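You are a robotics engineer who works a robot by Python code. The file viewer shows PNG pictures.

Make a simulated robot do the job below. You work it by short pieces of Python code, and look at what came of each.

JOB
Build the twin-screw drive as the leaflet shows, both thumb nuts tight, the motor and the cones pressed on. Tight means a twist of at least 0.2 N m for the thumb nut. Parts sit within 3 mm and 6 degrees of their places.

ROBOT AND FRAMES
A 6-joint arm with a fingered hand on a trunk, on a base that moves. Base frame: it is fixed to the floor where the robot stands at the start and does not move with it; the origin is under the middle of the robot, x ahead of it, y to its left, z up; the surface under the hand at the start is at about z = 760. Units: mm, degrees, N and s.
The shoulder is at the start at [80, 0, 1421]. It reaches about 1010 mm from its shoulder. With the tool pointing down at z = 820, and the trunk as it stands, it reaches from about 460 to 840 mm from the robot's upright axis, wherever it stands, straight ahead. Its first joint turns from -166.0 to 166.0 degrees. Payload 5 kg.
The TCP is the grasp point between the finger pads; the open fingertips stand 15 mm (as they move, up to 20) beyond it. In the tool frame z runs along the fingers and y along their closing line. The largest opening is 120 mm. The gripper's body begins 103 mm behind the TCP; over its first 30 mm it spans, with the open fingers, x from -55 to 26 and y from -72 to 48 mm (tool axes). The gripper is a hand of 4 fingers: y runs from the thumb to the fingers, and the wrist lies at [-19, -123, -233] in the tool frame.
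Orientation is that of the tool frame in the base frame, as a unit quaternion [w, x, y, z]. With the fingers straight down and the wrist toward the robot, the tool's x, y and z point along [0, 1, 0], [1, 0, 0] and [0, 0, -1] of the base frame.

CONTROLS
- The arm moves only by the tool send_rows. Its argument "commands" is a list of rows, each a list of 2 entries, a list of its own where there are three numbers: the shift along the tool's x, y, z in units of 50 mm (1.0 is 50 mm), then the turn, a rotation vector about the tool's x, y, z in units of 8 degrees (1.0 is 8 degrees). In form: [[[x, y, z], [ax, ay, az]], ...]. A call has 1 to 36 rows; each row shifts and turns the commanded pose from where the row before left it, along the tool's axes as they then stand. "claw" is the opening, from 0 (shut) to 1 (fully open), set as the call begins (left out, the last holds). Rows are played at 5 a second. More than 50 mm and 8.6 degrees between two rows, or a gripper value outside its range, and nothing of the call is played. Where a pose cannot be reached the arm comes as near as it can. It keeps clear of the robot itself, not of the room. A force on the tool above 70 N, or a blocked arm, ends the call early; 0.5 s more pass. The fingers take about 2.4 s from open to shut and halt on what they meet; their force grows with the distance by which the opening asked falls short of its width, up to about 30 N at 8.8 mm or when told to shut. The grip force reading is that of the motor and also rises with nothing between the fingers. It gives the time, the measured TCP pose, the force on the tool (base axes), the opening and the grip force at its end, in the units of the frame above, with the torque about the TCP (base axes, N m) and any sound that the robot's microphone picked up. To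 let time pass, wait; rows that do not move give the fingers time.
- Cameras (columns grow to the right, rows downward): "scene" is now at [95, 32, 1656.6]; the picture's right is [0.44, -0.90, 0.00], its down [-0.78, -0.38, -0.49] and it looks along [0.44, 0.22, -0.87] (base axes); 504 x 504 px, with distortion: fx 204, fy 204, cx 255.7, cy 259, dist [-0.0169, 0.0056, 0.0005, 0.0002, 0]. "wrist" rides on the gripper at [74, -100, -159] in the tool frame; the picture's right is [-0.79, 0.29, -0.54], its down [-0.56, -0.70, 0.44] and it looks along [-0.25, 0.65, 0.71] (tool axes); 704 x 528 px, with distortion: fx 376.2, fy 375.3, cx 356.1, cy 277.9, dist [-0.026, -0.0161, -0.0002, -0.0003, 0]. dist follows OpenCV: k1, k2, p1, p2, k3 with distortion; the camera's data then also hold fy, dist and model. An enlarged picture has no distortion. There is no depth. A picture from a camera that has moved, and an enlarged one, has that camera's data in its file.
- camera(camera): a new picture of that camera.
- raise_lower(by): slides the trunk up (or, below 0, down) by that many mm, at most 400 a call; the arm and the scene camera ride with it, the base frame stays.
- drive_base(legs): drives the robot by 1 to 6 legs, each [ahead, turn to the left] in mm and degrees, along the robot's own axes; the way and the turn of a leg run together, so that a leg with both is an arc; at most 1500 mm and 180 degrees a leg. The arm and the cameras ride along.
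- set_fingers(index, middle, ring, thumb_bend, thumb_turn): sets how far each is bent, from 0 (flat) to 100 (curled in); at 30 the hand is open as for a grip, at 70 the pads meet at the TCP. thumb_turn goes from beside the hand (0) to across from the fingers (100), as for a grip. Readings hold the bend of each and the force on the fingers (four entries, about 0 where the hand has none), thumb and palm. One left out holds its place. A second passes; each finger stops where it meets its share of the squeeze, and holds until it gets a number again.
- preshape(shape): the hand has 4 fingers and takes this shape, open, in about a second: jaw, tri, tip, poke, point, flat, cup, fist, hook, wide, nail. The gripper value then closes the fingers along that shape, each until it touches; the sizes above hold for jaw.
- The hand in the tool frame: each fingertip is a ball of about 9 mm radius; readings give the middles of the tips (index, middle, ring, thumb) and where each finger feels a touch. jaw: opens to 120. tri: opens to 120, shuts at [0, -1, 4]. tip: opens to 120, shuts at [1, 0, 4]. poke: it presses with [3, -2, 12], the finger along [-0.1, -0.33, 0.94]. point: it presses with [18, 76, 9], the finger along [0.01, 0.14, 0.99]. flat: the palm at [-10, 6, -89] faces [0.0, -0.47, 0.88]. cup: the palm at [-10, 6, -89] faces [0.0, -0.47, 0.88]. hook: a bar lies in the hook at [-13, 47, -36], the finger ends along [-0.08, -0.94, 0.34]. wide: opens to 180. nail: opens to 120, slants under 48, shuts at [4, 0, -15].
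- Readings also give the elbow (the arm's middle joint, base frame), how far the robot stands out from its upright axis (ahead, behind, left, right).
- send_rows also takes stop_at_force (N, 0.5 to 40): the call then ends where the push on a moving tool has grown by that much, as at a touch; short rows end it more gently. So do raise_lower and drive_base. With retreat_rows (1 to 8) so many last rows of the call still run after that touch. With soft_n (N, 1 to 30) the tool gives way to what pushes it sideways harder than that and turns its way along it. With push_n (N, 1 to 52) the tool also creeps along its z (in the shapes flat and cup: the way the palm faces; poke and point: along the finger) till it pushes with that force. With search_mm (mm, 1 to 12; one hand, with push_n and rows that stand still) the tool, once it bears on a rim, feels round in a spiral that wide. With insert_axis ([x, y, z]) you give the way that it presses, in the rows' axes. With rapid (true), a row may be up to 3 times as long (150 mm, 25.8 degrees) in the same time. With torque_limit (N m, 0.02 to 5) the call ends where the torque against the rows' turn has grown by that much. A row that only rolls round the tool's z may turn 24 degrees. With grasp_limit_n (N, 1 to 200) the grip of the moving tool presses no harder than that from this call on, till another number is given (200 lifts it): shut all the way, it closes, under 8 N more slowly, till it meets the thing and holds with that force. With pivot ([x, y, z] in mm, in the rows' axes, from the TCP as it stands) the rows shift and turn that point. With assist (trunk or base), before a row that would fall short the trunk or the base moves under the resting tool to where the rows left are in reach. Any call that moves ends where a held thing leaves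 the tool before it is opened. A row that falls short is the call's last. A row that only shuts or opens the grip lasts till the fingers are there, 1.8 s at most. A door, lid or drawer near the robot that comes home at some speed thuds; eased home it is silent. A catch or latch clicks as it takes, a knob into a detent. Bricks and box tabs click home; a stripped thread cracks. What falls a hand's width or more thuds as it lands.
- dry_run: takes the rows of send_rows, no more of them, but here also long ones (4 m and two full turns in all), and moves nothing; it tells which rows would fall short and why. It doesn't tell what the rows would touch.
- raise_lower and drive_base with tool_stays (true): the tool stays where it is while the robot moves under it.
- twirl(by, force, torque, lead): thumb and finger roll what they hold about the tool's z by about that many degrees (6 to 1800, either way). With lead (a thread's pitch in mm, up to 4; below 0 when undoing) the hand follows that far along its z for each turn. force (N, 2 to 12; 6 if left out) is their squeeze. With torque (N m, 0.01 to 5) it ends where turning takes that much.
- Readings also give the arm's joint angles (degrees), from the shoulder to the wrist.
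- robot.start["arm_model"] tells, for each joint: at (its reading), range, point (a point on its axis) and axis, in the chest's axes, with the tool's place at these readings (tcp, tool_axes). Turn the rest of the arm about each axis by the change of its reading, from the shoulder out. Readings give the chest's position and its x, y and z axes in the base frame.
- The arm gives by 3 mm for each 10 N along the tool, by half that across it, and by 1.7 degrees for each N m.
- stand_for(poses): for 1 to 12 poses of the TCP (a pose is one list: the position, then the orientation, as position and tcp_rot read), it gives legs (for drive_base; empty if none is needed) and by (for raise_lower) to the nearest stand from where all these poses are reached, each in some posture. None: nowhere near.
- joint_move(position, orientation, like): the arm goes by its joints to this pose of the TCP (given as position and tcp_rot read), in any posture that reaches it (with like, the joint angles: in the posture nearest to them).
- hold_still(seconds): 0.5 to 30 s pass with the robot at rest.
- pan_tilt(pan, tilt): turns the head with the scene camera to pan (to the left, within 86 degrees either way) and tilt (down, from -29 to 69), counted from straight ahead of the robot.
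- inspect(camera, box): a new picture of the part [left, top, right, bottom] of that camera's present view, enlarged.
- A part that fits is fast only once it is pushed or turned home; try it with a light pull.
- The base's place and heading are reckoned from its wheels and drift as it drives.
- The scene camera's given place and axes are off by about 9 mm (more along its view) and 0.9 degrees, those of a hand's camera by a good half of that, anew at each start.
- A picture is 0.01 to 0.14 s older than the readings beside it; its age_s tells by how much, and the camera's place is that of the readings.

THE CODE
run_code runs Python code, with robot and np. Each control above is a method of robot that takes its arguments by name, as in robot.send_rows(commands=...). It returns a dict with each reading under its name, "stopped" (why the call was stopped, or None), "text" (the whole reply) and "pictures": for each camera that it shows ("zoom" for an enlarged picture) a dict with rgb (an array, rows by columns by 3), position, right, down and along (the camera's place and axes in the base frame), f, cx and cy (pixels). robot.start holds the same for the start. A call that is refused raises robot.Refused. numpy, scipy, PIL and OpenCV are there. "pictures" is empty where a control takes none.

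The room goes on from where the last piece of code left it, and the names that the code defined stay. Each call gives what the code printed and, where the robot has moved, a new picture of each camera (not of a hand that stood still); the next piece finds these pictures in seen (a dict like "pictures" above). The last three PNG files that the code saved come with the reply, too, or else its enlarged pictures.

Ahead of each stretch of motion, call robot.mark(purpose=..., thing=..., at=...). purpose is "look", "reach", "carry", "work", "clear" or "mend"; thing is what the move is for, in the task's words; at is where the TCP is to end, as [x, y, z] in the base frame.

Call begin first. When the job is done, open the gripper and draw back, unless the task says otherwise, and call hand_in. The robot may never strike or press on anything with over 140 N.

Request:
begin()

```text
The code runs in /workdir/runs/start0.
time: 0.0
position: [561.9, 197.5, 979.9]
tcp_rot: [0.0, 0.707, 0.707, 0.0]
ft_force: [-0.1, -0.1, 0.2]
moment: [-0.01, -0.01, 0.02]
grip_width: 119.5
finger_force: 0.1
shape: jaw
bend: [30.0, 30.0, 30.0, 30.0, 97.0]
finger forces: [0.0, 0.0, 0.0, 0.0, 0.0, 0.0]
fingertips: [[8.1, 68.3, 3.3], [-13.7, 68.5, 5.5], [-35.6, 69.3, 0.2], [-0.1, -68.8, 2.4]]
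joint angles: [-26.4, 10.7, 0.0, 118.8, -15.6, -95.3, 20.1]
elbow: [182.1, 50.5, 1028.7]
trunk travel left (down, up): [-700.0, 140.0]
robot x, y, heading: [1.3, 2.4, 0.1]
stands out: [654.0, 296.0, 338.0, 338.0]
chest position: [0.2, 0.6, 1420.1]
chest axes: [[1.0, 0.0, -0.0001], [0.0, 1.0, -0.0001], [0.0001, 0.0001, 1.0]]
head pan, tilt: [26.2, 60.6]
at 0 s; pictures: scene, wrist
```

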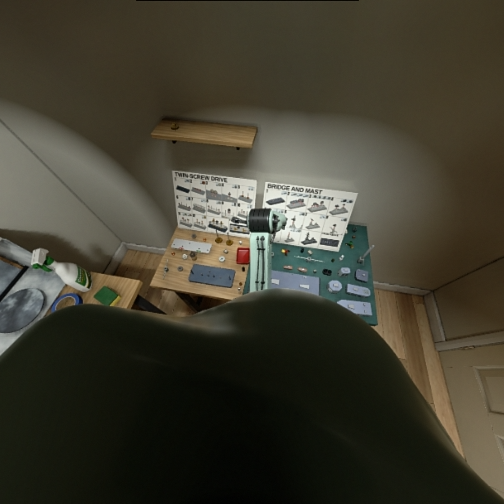

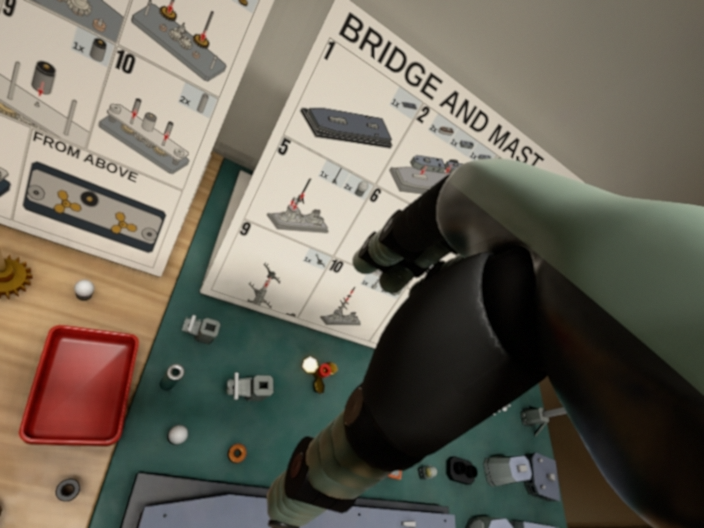

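```python
import os, time
from PIL import Image
print(os.getcwd())
print({k:(v if k not in('pictures','text') else None) for k,v in robot.start.items()})
for k,v in robot.start['pictures'].items():
    print(k,{a:b for a,b in v.items() if a!='rgb'})
def save(p,name):
    Image.fromarray(p['rgb']).save(name)
r=robot.inspect(camera='scene',box=[170,165,260,255]); save(r['pictures']['zoom'],'a.png'); print(r['text'])
print({a:b for a,b in r['pictures']['zoom'].items() if a!='rgb'}, r['pictures']['zoom']['rgb'].shape)
r=robot.inspect(camera='scene',box=[150,210,260,320]); save(r['pictures']['zoom'],'b.png')
```

```text
/workdir/runs/start0
{'stopped': None, 'text': None, 'time': 0.0, 'position': [561.9, 197.5, 979.9], 'tcp_rot': [0.0, 0.707, 0.707, 0.0], 'ft_force': [-0.1, -0.1, 0.2], 'moment': [-0.01, -0.01, 0.02], 'grip_width': 119.5, 'finger_force': 0.1, 'shape': 'jaw', 'bend': [30.0, 30.0, 30.0, 30.0, 97.0], 'finger forces': [0.0, 0.0, 0.0, 0.0, 0.0, 0.0], 'fingertips': [[8.1, 68.3, 3.3], [-13.7, 68.5, 5.5], [-35.6, 69.3, 0.2], [-0.1, -68.8, 2.4]], 'joint angles': [-26.4, 10.7, 0.0, 118.8, -15.6, -95.3, 20.1], 'elbow': [182.1, 50.5, 1028.7], 'trunk travel left (down, up)': [-700.0, 140.0], 'robot x, y, heading': [1.3, 2.4, 0.1], 'stands out': [654.0, 296.0, 338.0, 338.0], 'chest position': [0.2, 0.6, 1420.1], 'chest axes': [[1.0, 0.0, -0.0001], [0.0, 1.0, -0.0001], [0.0001, 0.0001, 1.0]], 'head pan, tilt': [26.2, 60.6], 'pictures': None, 'arm_model': {'at': [-26.38, 10.71, 0.0, 118.8, -15.56, -95.29, 20.14], 'range': [[-164.0, 164.0], [-66.0, 124.0], [0.0, 0.0], [2.0, 147.0], [-164.0, 164.0], [-115.0, 115.0], [-172.0, 172.0]], 'point': [[79.9, -0.1, 105.1], [79.9, -0.1, 0.1], [100.2, 10.0, -119.9], [181.8, 50.4, -392.8], [279.0, 98.7, -353.4], [438.7, 177.9, -206.4], [480.9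, 177.9, -262.3]], 'axis': [[0.0001, 0.0001, -1.0], [0.4443, -0.8959, 0.0], [0.0, 0.0, 0.0], [0.4443, -0.8959, 0.0], [0.6912, 0.3427, 0.6363], [0.2752, -0.9389, 0.2069], [0.6018, 0.0004, -0.7987]], 'slides': [False, False, False, False, False, False, False], 'tcp': [561.7, 197.4, -439.4], 'tool_axes': [[-0.0002, 1.0, 0.0003], [1.0, 0.0002, -0.0001], [-0.0001, 0.0003, -1.0]]}}
scene {'position': array([  95. ,   32. , 1656.6]), 'right': array([ 0.4418, -0.8971,  0.    ]), 'down': array([-0.7815, -0.3848, -0.4911]), 'along': array([ 0.4406,  0.217 , -0.8711]), 'f': 204.0, 'cx': 255.7, 'cy': 259.0, 'fy': 204.0, 'dist': array([-0.0169,  0.0056,  0.0005,  0.0002,  0.    ]), 'model': 'radial', 'age_s': 0.053}
wrist {'position': array([ 461. ,  269.2, 1138.5]), 'right': array([ 0.2886, -0.7893,  0.5421]), 'down': array([-0.7004, -0.56  , -0.4426]), 'along': array([ 0.6528, -0.2519, -0.7144]), 'f': 376.2, 'cx': 356.1, 'cy': 277.9, 'fy': 375.3, 'dist': array([-0.026 , -0.0161, -0.0002, -0.0003,  0.    ]), 'model': 'radial', 'age_s': 0.032}
5.56 times; it has an f, cx and cy of its own
{'position': array([  95. ,   32. , 1656.6]), 'right': array([ 0.4418, -0.8971,  0.    ]), 'down': array([-0.7815, -0.3848, -0.4911]), 'along': array([ 0.4406,  0.217 , -0.8711]), 'f': 1134.2, 'cx': 479.7, 'cy': 526.1, 'age_s': 0.053} (504, 504, 3)
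at 0 s; pictures: a.png, b.png
```

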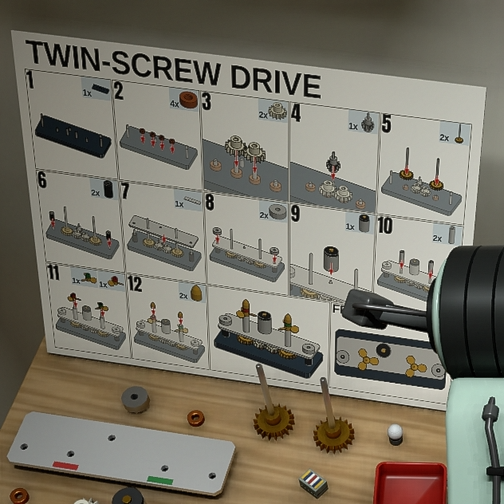

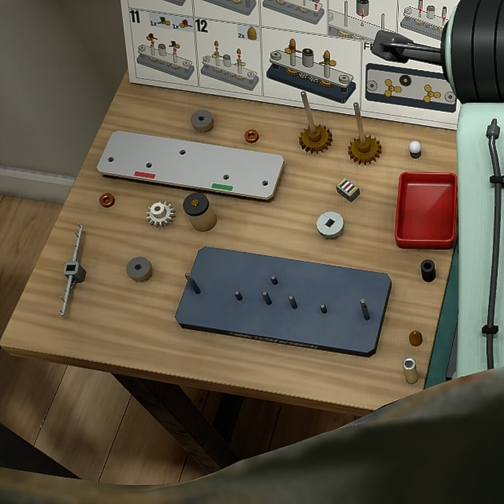

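```python
def zoom(cam,box,name,up=2):
    r=robot.inspect(camera=cam,box=box); p=r['pictures']['zoom']
    im=Image.fromarray(p['rgb'])
    if up!=1: im=im.resize((int(im.width*up),int(im.height*up)),Image.LANCZOS)
    im.save(name); return p
p=zoom('scene',[172,172,216,216],'a.png')
p=zoom('scene',[212,176,256,220],'b.png')
p=zoom('scene',[174,200,234,240],'c.png')
```

```text
at 0 s; pictures: a.png, b.png, c.png
```

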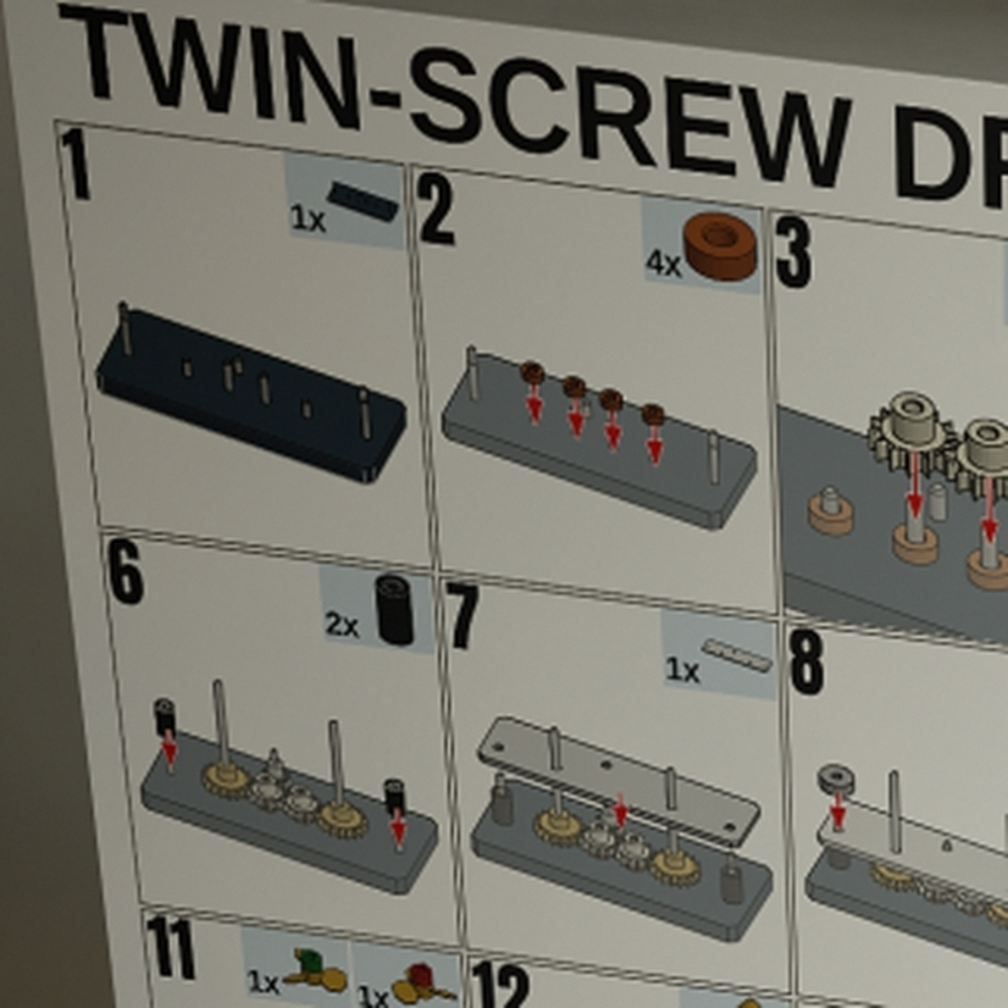

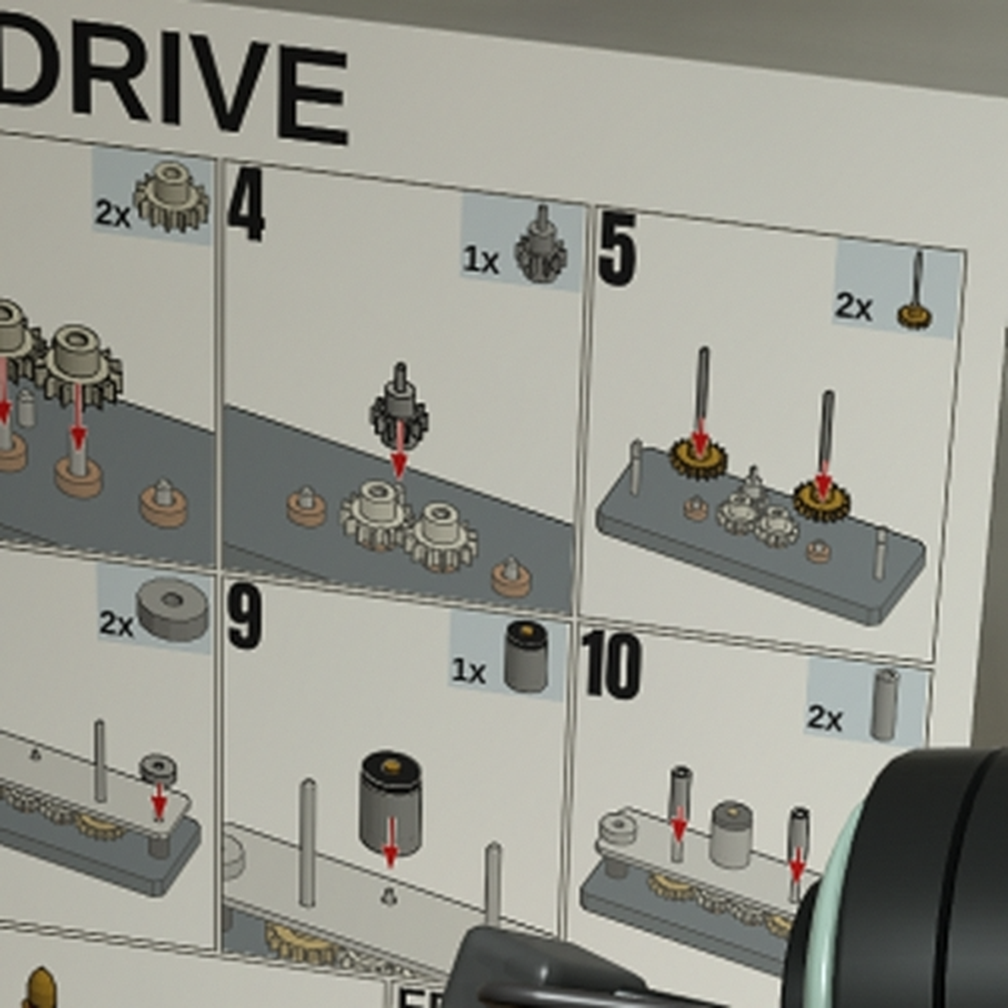

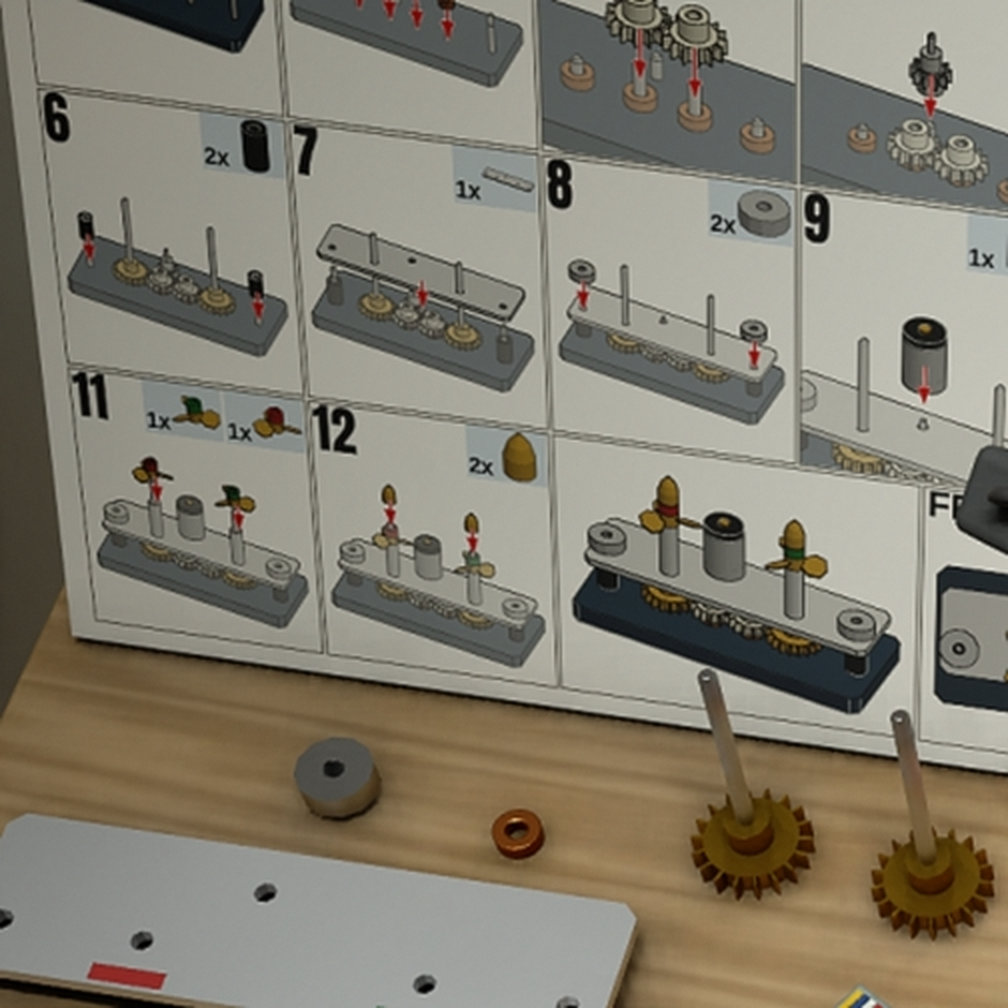

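```python
p=zoom('scene',[255,225,339,309],'a.png')
p=zoom('scene',[300,225,390,330],'b.png')
p=zoom('wrist',[0,0,280,280],'c.png')
```

```text
at 0 s; pictures: a.png, b.png, c.png
```

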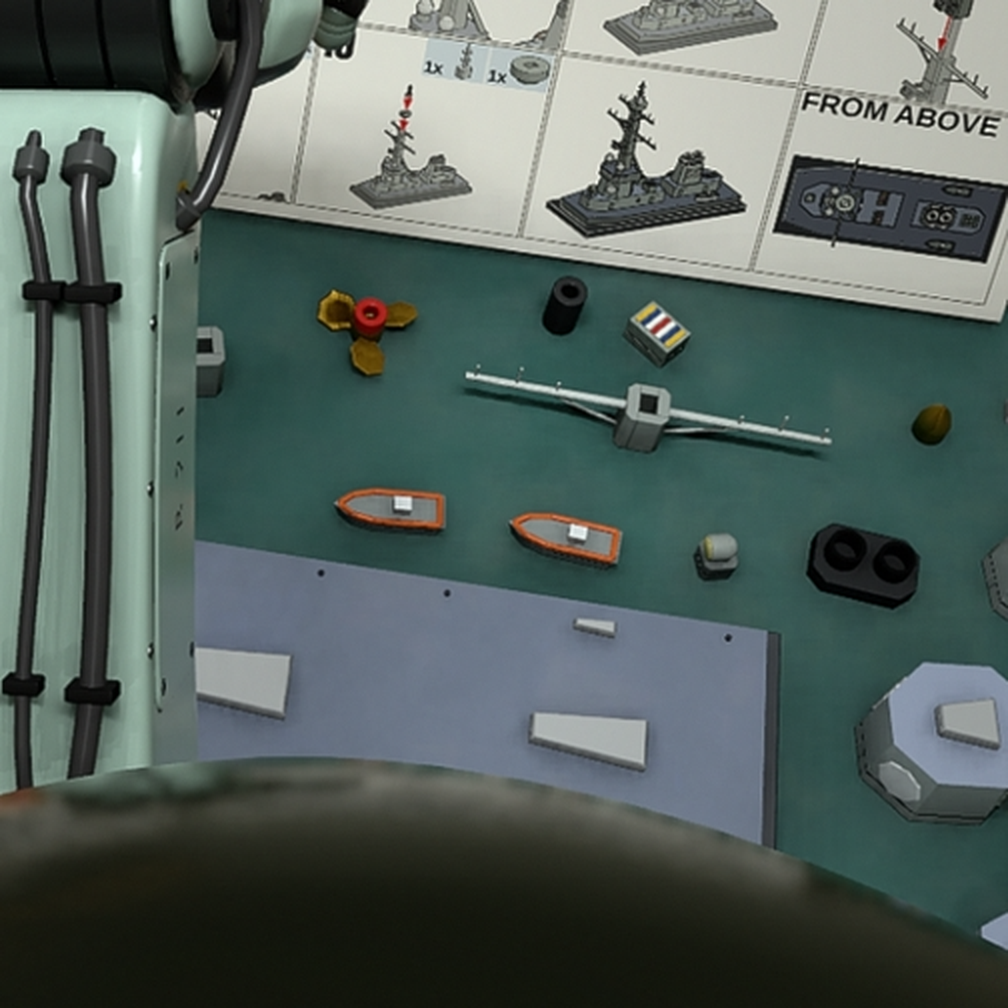

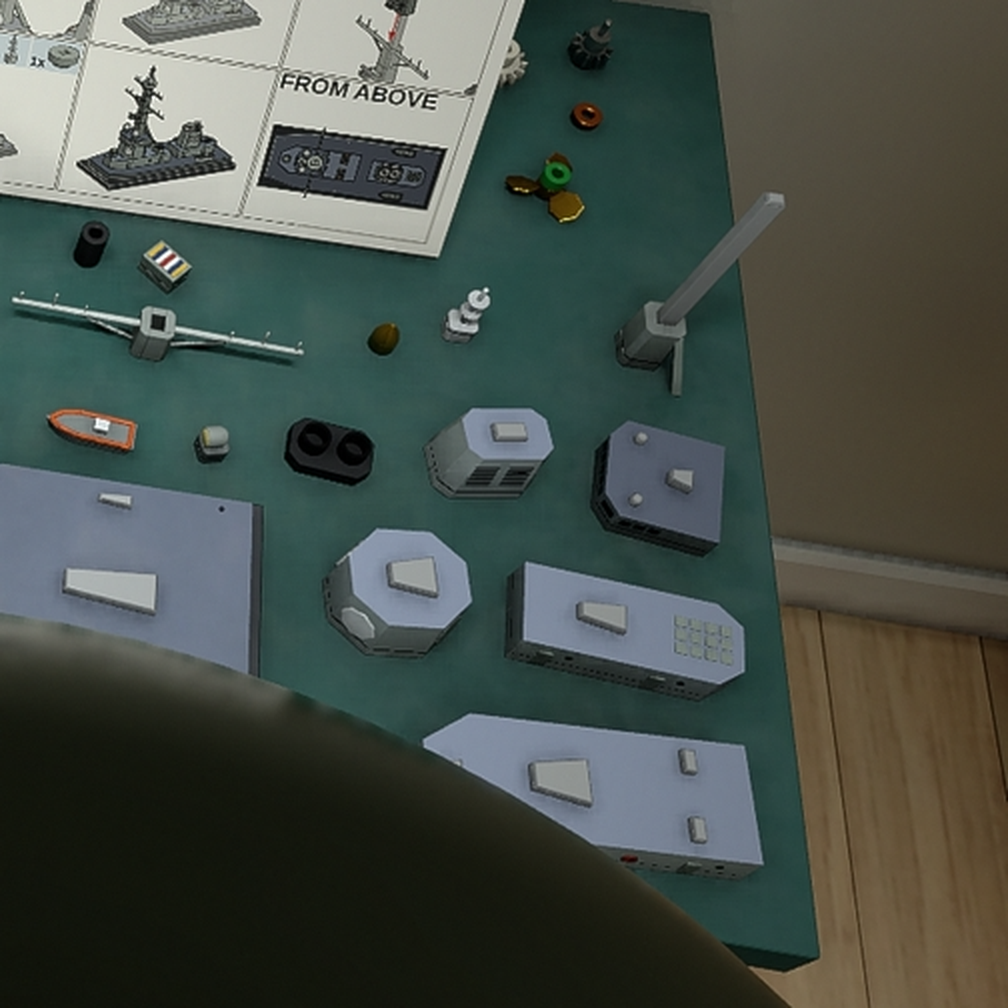

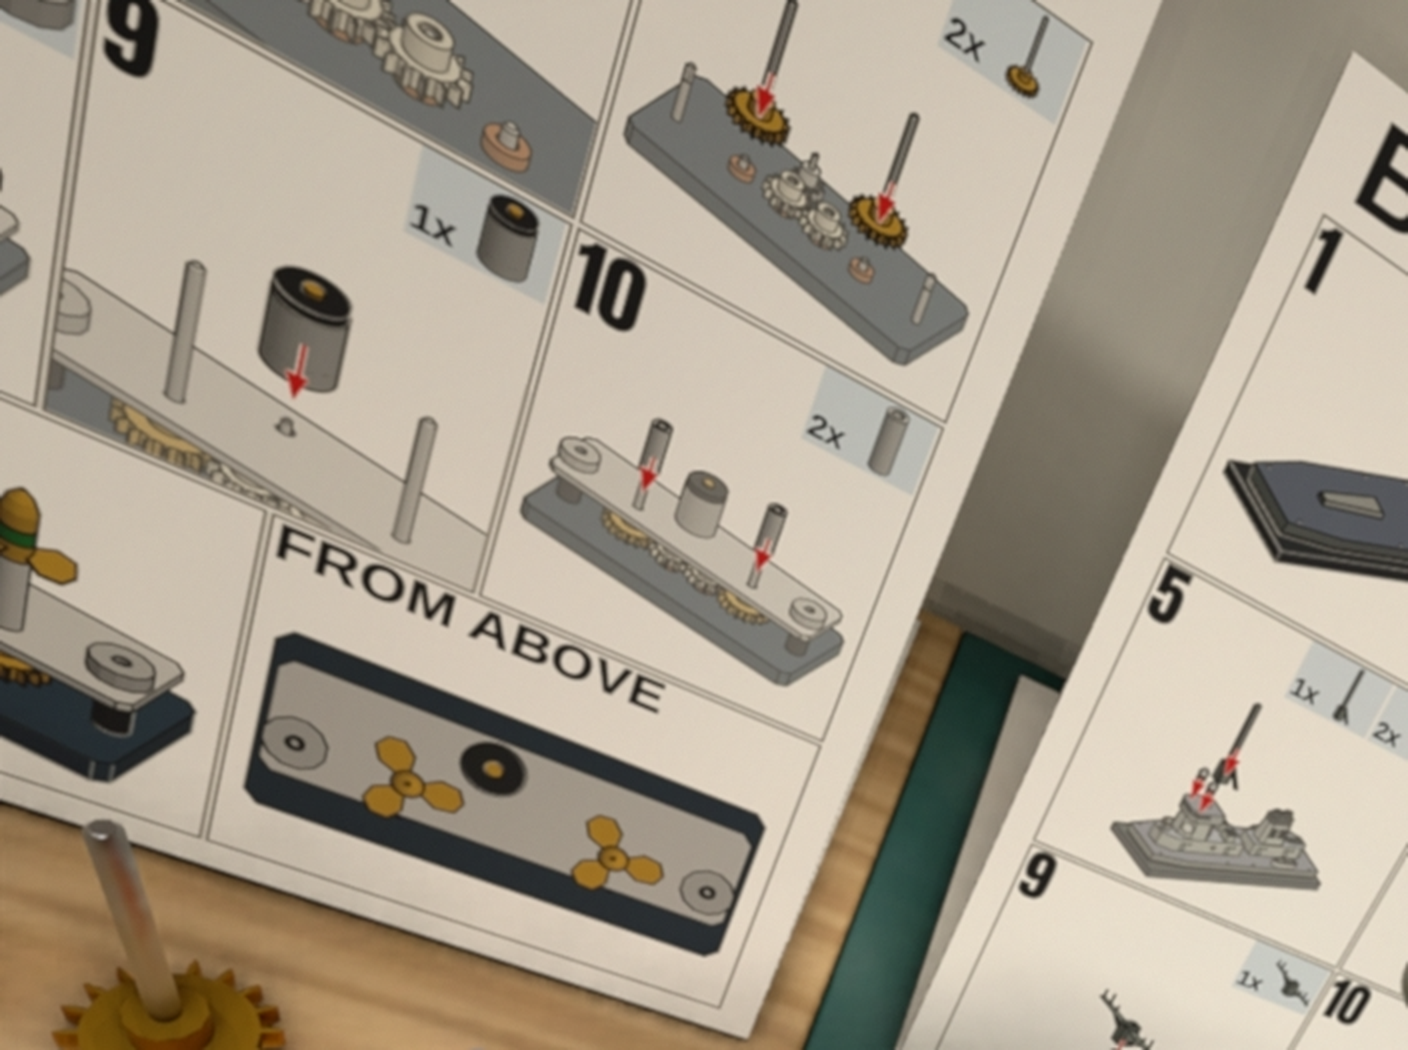

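```python
import cv2
from scipy.spatial.transform import Rotation as Rot
np.set_printoptions(precision=2,suppress=True,linewidth=160)
def camR(p): 
    M=np.array([p['right'],p['down'],p['along']],float).T
    u,s,vt=np.linalg.svd(M); return u@vt
def proj(p,X):
    X=np.asarray(X,float); c=(X-np.asarray(p['position']))@camR(p)
    x=c[...,0]/c[...,2]; y=c[...,1]/c[...,2]
    if 'dist' in p:
        k1,k2,p1,p2,k3=p['dist']; r2=x*x+y*y; d=1+k1*r2+k2*r2*r2+k3*r2**3
        x,y=x*d+2*p1*x*y+p2*(r2+2*x*x), y*d+p1*(r2+2*y*y)+2*p2*x*y
    return np.stack([p['f']*x+p['cx'],p.get('fy',p['f'])*y+p['cy']],-1)
def ray(p,uv):
    uv=np.asarray(uv,float)
    x=(uv[0]-p['cx'])/p['f']; y=(uv[1]-p['cy'])/p.get('fy',p['f'])
    if 'dist' in p:
        x,y=cv2.undistortPointsIter(np.array([[[x,y]]]),np.eye(3),np.array(p['dist']),None,None,(3,50,1e-9))[0,0]
    d=camR(p)@np.array([x,y,1.]); return d/np.linalg.norm(d)
def hit(p,uv,z):
    d=ray(p,uv); o=np.asarray(p['position']); return o+d*(z-o[2])/d[2]
S0=robot.start['pictures']['scene']
# take tiles at 6x
tiles=[]
for top in (205,275):
  for left in (140,215,290,320):
    tiles.append(robot.inspect(camera='scene',box=[left,top,left+84,top+84])['pictures']['zoom'])
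def ortho(ps,x0,x1,y0,y1,z,s=1.0,grid=50):
    # up = +x, left = +y
    xs=np.arange(x1,x0,-1/s); ys=np.arange(y1,y0,-1/s)
    X,Y=np.meshgrid(xs,ys,indexing='ij'); P=np.stack([X,Y,np.full_like(X,z)],-1)
    out=np.zeros(X.shape+(3,),np.uint8)
    for p in ps:
        uv=proj(p,P).astype(np.float32); h,w=p['rgb'].shape[:2]
        m=(uv[...,0]>1)&(uv[...,0]<w-2)&(uv[...,1]>1)&(uv[...,1]<h-2)
        im=cv2.remap(p['rgb'],uv[...,0],uv[...,1],cv2.INTER_CUBIC); out[m]=im[m]
    if grid:
        for x in np.arange(np.ceil(x0/grid)*grid,x1,grid):
            v=int(round((x1-x)*s)); o=out.copy(); cv2.line(o,(0,v),(out.shape[1],v),(255,255,0),1); out=cv2.addWeighted(o,.25,out,.75,0); cv2.putText(out,str(int(x)),(2,v-2),0,.4,(255,255,0),1)
        for y in np.arange(np.ceil(y0/grid)*grid,y1,grid):
            u=int(round((y1-y)*s)); o=out.copy(); cv2.line(o,(u,0),(u,out.shape[0]),(255,255,0),1); out=cv2.addWeighted(o,.25,out,.75,0); cv2.putText(out,str(int(y)),(u+2,12),0,.4,(255,255,0),1)
    return out
Image.fromarray(ortho(tiles,200,950,-350,800,760,1.4)).save('a.png')
p=zoom('scene',[140,100,270,170],'b.png')
```

```text
at 0 s; pictures: a.png, b.png
```

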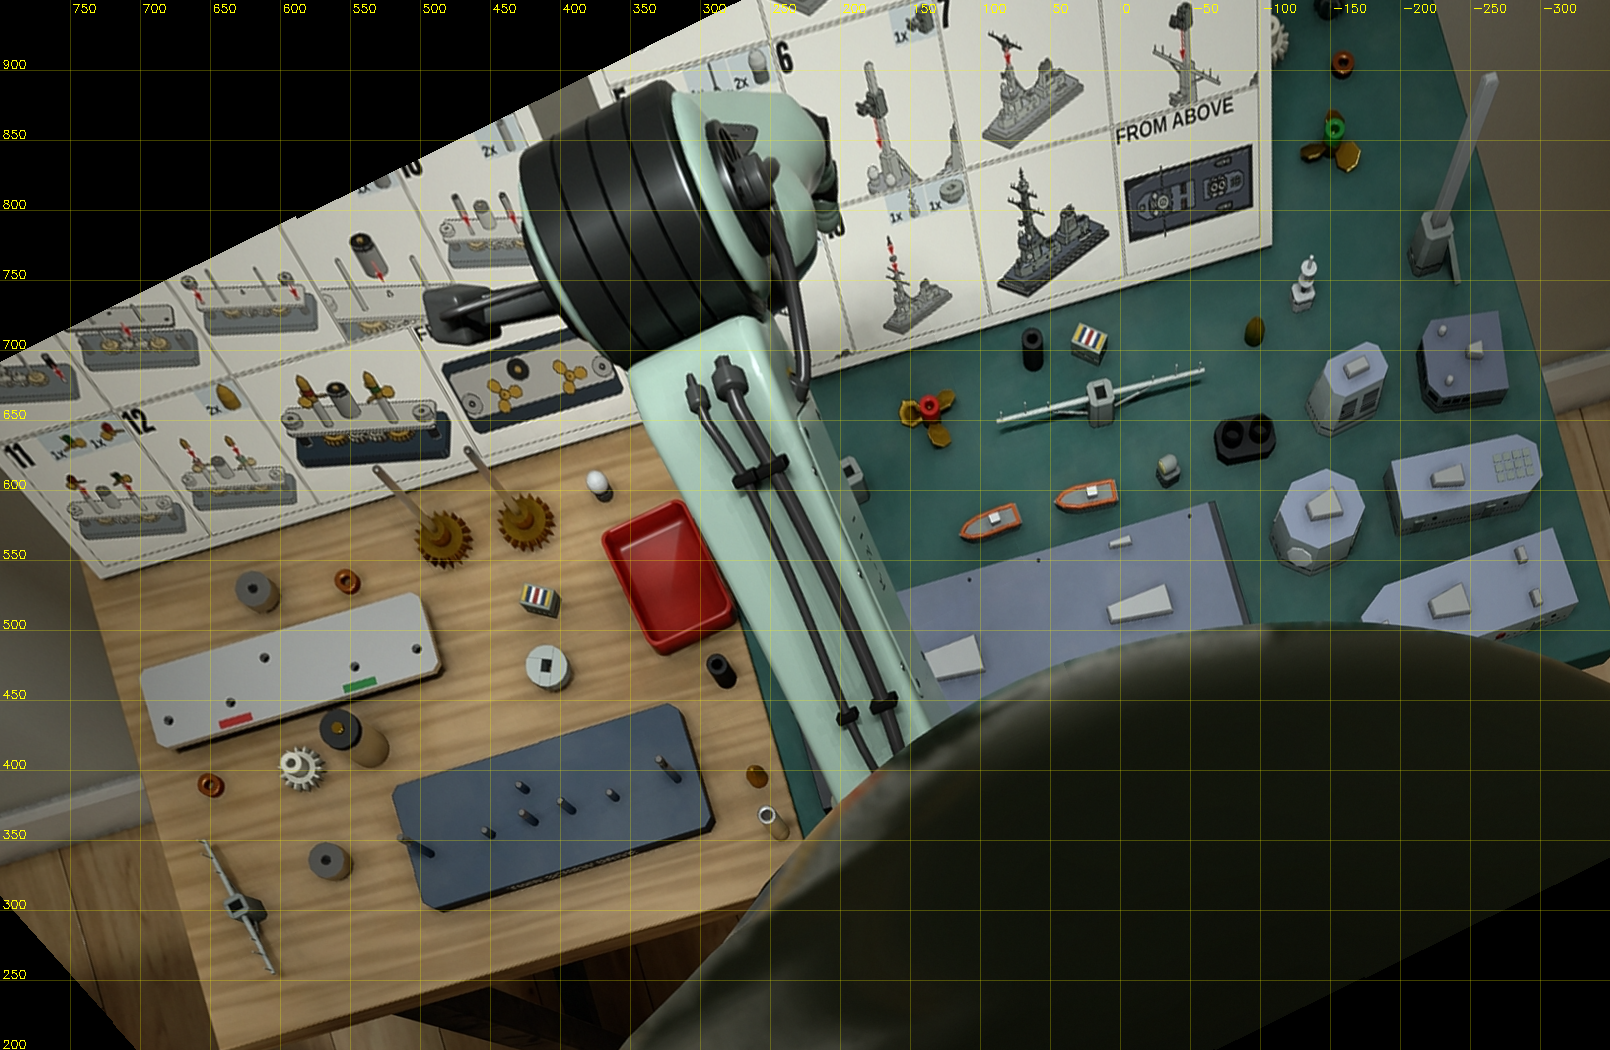

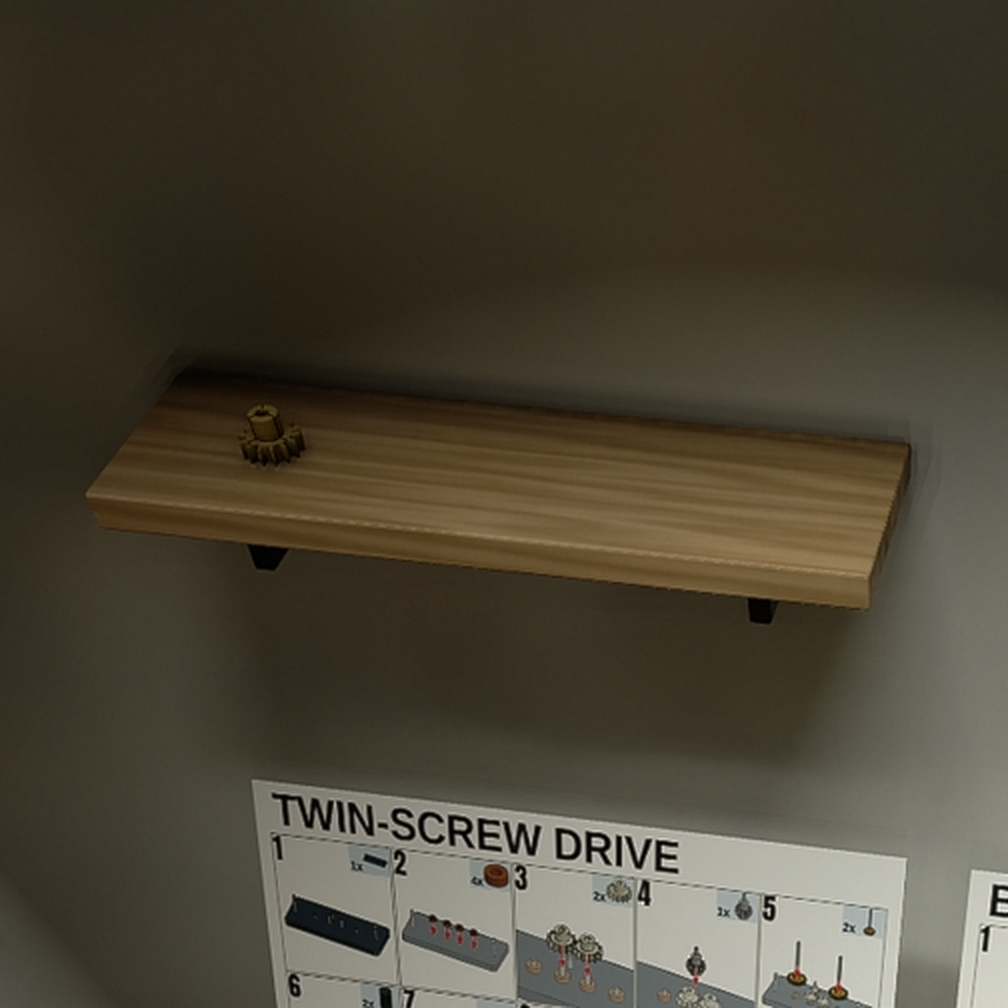

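```python
def montage(ims,name,cols=None):
    ims=[Image.fromarray(i) if isinstance(i,np.ndarray) else i for i in ims]
    cols=cols or len(ims); w=max(i.width for i in ims); h=max(i.height for i in ims)
    rows=(len(ims)+cols-1)//cols; M=Image.new('RGB',(w*cols,h*rows))
    for k,i in enumerate(ims): M.paste(i,((k%cols)*w,(k//cols)*h))
    M.save(name)
def zat(cam,pc,X,half):
    u,v=proj(pc,X); return robot.inspect(camera=cam,box=[int(u-half),int(v-half),int(u+half),int(v+half)])['pictures']['zoom']
ims=[robot.inspect(camera='scene',box=[163,115,187,139])['pictures']['zoom']['rgb'], zat('scene',S0,[920,-130,770],12)['rgb'], zat('scene',S0,[400,580,770],12)['rgb'],
     zat('scene',S0,[370,430,770],12)['rgb'],zat('scene',S0,[560,460,790],12)['rgb'],zat('scene',S0,[380,255,770],12)['rgb']]
ims[0]=np.clip(ims[0]*2.0,0,255).astype(np.uint8)
montage(ims,'a.png',3)
p=zoom('wrist',[0,250,360,528],'b.png')
```

```text
at 0 s; pictures: a.png, b.png
```

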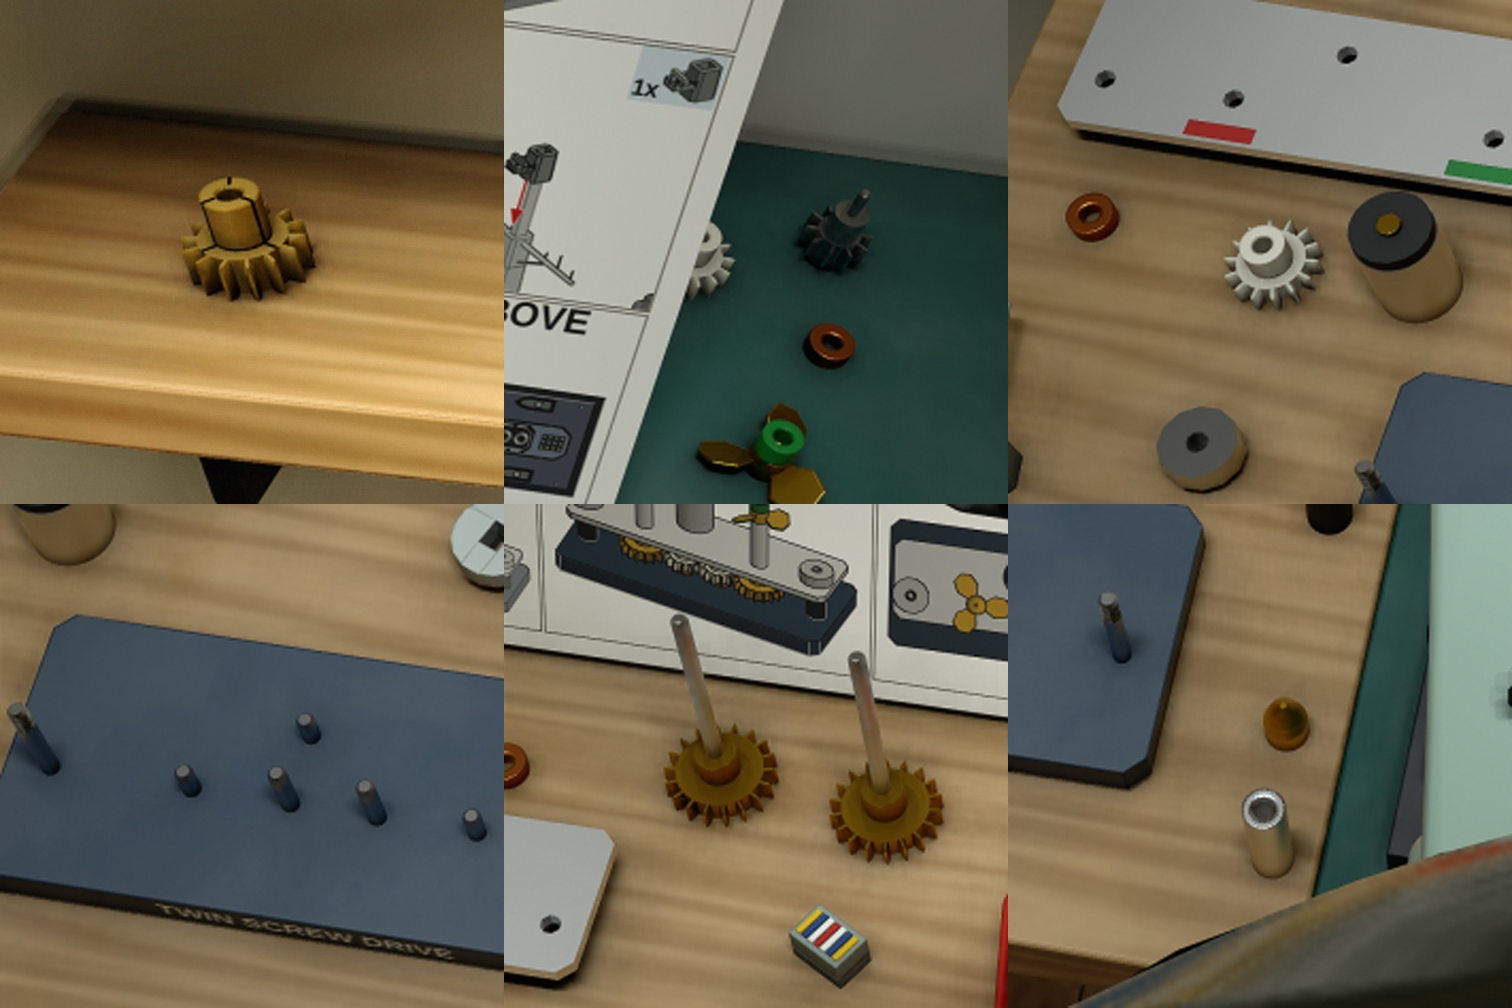

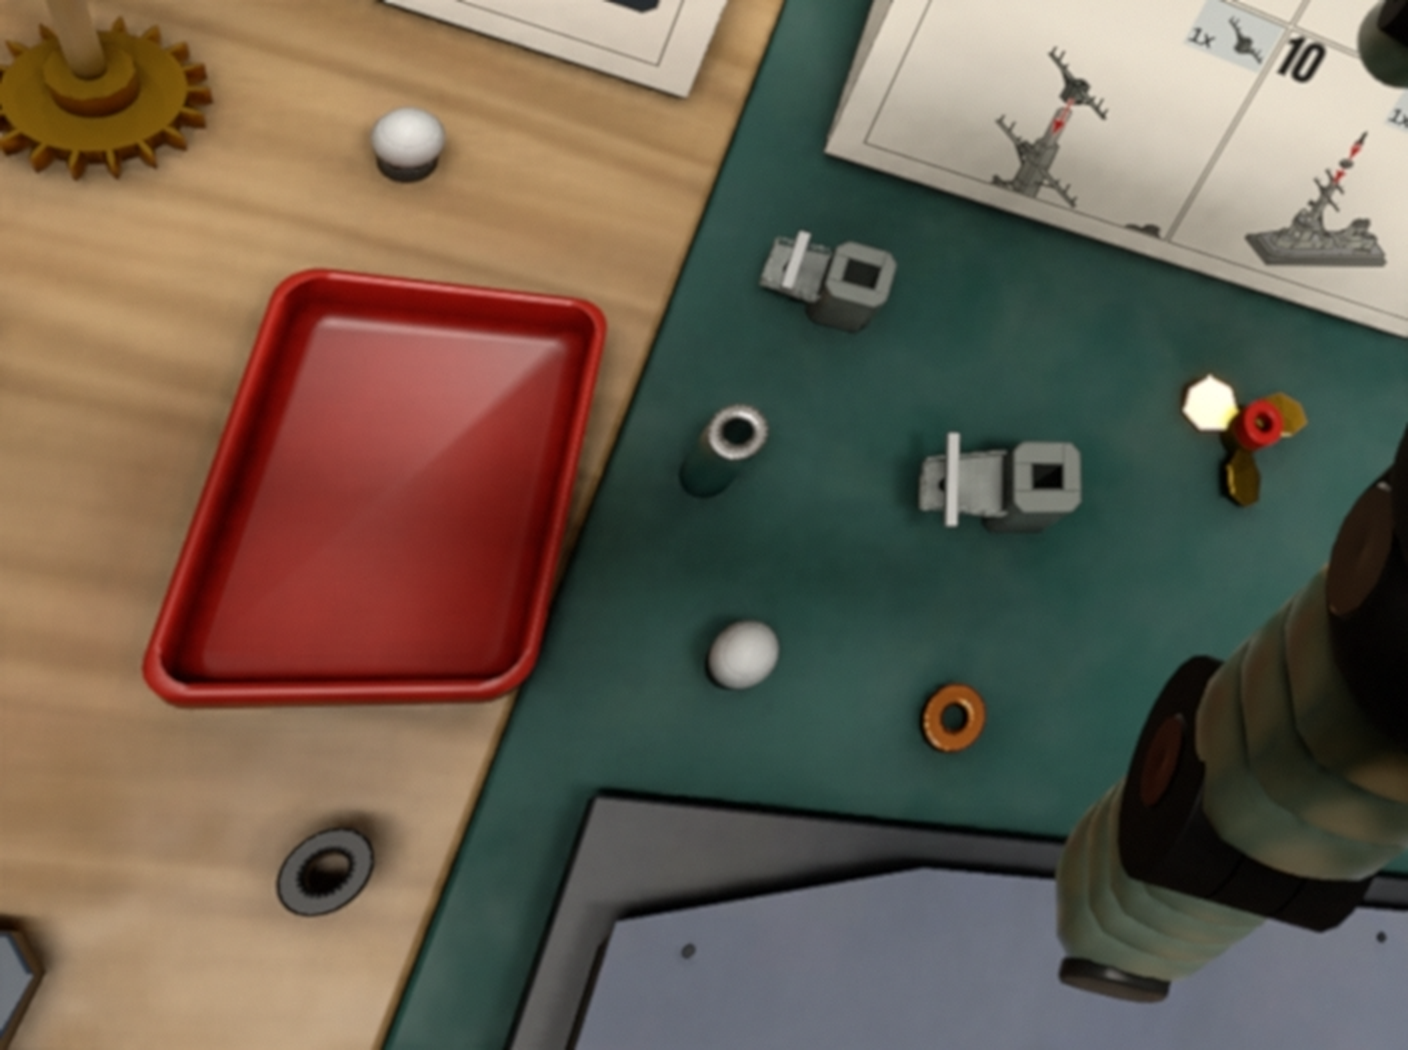

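```python
from scipy.optimize import least_squares
AM=robot.start['arm_model']
JP=np.array(AM['point']); JA=np.array(AM['axis']); JQ=np.array(AM['at']); JR=np.array(AM['range'])
T0R=np.array(AM['tool_axes']).T; T0p=np.array(AM['tcp'])
act=[0,1,3,4,5,6]
def fk(q):
    R=np.eye(3); t=np.zeros(3); pts=[]
    for j in range(7):
        pts.append(R@JP[j]+t)
        if j==2: continue
        Rj=Rot.from_rotvec(JA[j]/np.linalg.norm(JA[j])*np.radians(q[j]-JQ[j])).as_matrix()
        t=R@(JP[j]-Rj@JP[j])+t; R=R@Rj
    return R@T0p+t, R@T0R, np.array(pts)
def Rdown(yaw,pitch=0,roll=0):
    # yaw: heading of tool y; pitch>0: tool z tips forward (toward tool y)
    R0=np.array([[0,1,0],[1,0,0],[0,0,-1.]])
    return Rot.from_euler('z',yaw,degrees=True).as_matrix()@R0@Rot.from_euler('xy',[-pitch,roll],degrees=True).as_matrix()
def ik(p,R,chest=(0,0,1420),head=0,q0=None):
    Rc=Rot.from_euler('z',head,degrees=True).as_matrix()
    pc=Rc.T@(np.asarray(p,float)-np.array(chest)); Rc2=Rc.T@R
    if q0 is None:
        q0=JQ.copy(); q0[0]=-np.degrees(np.arctan2(pc[1],pc[0]-80)); q0[4]=0;q0[6]=0
    def f(x):
        q=np.zeros(7); q[act]=x; a,b,_=fk(q)
        return np.r_[a-pc,200*Rot.from_matrix(b@Rc2.T).as_rotvec()]
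    s=least_squares(f,np.clip(np.array(q0)[act],JR[act,0]+.1,JR[act,1]-.1),bounds=(JR[act,0],JR[act,1]))
    q=np.zeros(7); q[act]=s.x
    pts=fk(q)[2]@Rc.T+np.array(chest)
    return q,np.linalg.norm(s.fun),pts
W0=robot.start['pictures']['wrist']
print('washer mid',hit(W0,(244,434),766),'sleeve',hit(W0,(181,371),760))
for z in (1420,1320,1220,1120):
  for d in (400,460,550,700,800,860,900,930):
    ok=[y for y in range(-180,181,15) if ik([d,0,775],Rdown(y),(0,0,z))[1]<1]
    q,e,pts=ik([d,0,775],Rdown(0),(0,0,z))
    print(z,d,(min(ok),max(ok),len(ok)) if ok else None,q.round(0),pts[3].round(0))
```

```text
washer mid [556.5  181.67 766.  ] sleeve [580.96 261.62 760.  ]
1420 400 (-90, 105, 14) [  6. -26.   0. 118.   4. -55.  -7.] [ -62.   14. 1037.]
1420 460 (-105, 105, 15) [  4. -17.   0. 112.   3. -58.  -5.] [  -4.    6. 1020.]
1420 550 (-120, 165, 20) [  3.  -5.   0. 101.   2. -59.  -4.] [  85.   -0. 1011.]
1420 700 (-90, 75, 12) [  2.  17.   0.  74.   2. -54.  -3.] [ 237.   -6. 1042.]
1420 800 (-45, 30, 6) [  2.  36.   0.  42.   2. -41.  -3.] [ 352.   -9. 1115.]
1420 860 None [  1.  52.   0.  12.   1. -24.  -2.] [ 423.   -9. 1197.]
1420 900 None [  1.  52.   0.  12.  -1. -20.   0.] [ 425.   -7. 1200.]
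1420 930 None [  1.  52.   0.  12.  -2. -18.   2.] [ 426.   -6. 1203.]
1320 400 (-75, 75, 11) [  6. -25.   0. 134.   4. -72.  -6.] [-55.  13. 934.]
1320 460 (-75, 75, 11) [  4. -16.   0. 127.   3. -75.  -4.] [  8.   5. 917.]
1320 550 (-90, 90, 13) [  3.  -3.   0. 116.   2. -76.  -3.] [ 99.  -1. 912.]
1320 700 (-120, 105, 16) [  2.  18.   0.  89.   1. -70.  -2.] [241.  -6. 944.]
1320 800 (-75, 45, 9) [  2.  33.   0.  65.   1. -61.  -2.] [ 335.   -8. 1001.]
1320 860 (-45, 15, 5) [  2.  46.   0.  41.   1. -50.  -2.] [ 400.  -10. 1066.]
1320 900 None [  2.  60.   0.  12.   1. -33.  -2.] [ 452.  -10. 1150.]
1320 930 None [  1.  60.   0.  12.   0. -30.  -1.] [ 452.   -9. 1149.]
1220 400 (-45, 45, 5) [  6. -17.   0. 147.   4. -93.  -4.] [ -5.   9. 820.]
1220 460 (-45, 45, 7) [  4.  -9.   0. 140.   3. -95.  -3.] [ 58.   2. 812.]
1220 550 (-60, 60, 9) [  3.   4.   0. 127.   2. -94.  -2.] [144.  -4. 816.]
1220 700 (-150, 120, 16) [  2.  22.   0. 100.   1. -86.  -2.] [270.  -8. 858.]
1220 800 (-90, 75, 12) [  2.  36.   0.  77.   1. -76.  -2.] [349.  -9. 912.]
1220 860 (-60, 45, 8) [  2.  46.   0.  58.   1. -67.  -2.] [398.  -9. 963.]
1220 900 (-30, 15, 4) [  2.  55.   0.  40.   1. -58.  -2.] [ 435.  -10. 1018.]
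1220 930 None [  1.  68.   0.  12.   1. -42.  -2.] [ 472.  -10. 1104.]
1120 400 None [  11.    1.    0.  147.   12. -115.   -4.] [122.  -8. 713.]
1120 460 None [   5.    5.    0.  147.    4. -115.   -2.] [153.  -6. 718.]
1120 550 (-15, 30, 4) [   3.   15.    0.  135.    2. -112.   -2.] [220.  -8. 736.]
1120 700 (-60, 75, 10) [   2.   30.    0.  107.    1. -100.   -2.] [316.  -9. 787.]
1120 800 (-105, 75, 13) [  2.  42.   0.  84.   1. -89.  -2.] [379. -10. 841.]
1120 860 (-75, 45, 9) [  2.  50.   0.  67.   1. -80.  -2.] [417. -10. 888.]
1120 900 (-45, 30, 6) [  2.  57.   0.  52.   1. -72.  -2.] [443. -10. 933.]
1120 930 (-30, 15, 4) [  2.  65.   0.  35.   1. -63.  -2.] [466. -10. 985.]
at 0 s; pictures: none, as the robot has not moved
```

```python
def bright(p,g=0.6): return (255*(p['rgb']/255.)**g).astype(np.uint8)
p1=robot.inspect(camera='scene',box=[110,240,240,370])['pictures']['zoom']
p2=robot.inspect(camera='scene',box=[340,240,504,404])['pictures']['zoom']
p3=robot.inspect(camera='scene',box=[300,175,384,259])['pictures']['zoom']
p4=robot.inspect(camera='scene',box=[0,200,170,370])['pictures']['zoom']
montage([Image.fromarray(bright(p)).resize((756,756),Image.LANCZOS) for p in (p1,p2,p3,p4)],'a.png',2)
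def quat(R):
    x,y,z,w=Rot.from_matrix(R).as_quat(); return [w,x,y,z]
for P,yaw in (([945,-148,790],40),([1200,100,800],15)):
    try: print(robot.stand_for(poses=[list(P)+quat(Rdown(yaw))])['text'])
    except Exception as e: print(e)
```

```text
legs: [[0.0, -33.7], [270.4, 0.0], [0.0, 33.7]]
by: -200.0
legs: [[375.0, 0.0]]
by: -300.0
at 0 s; pictures: scene, wrist, a.png
```

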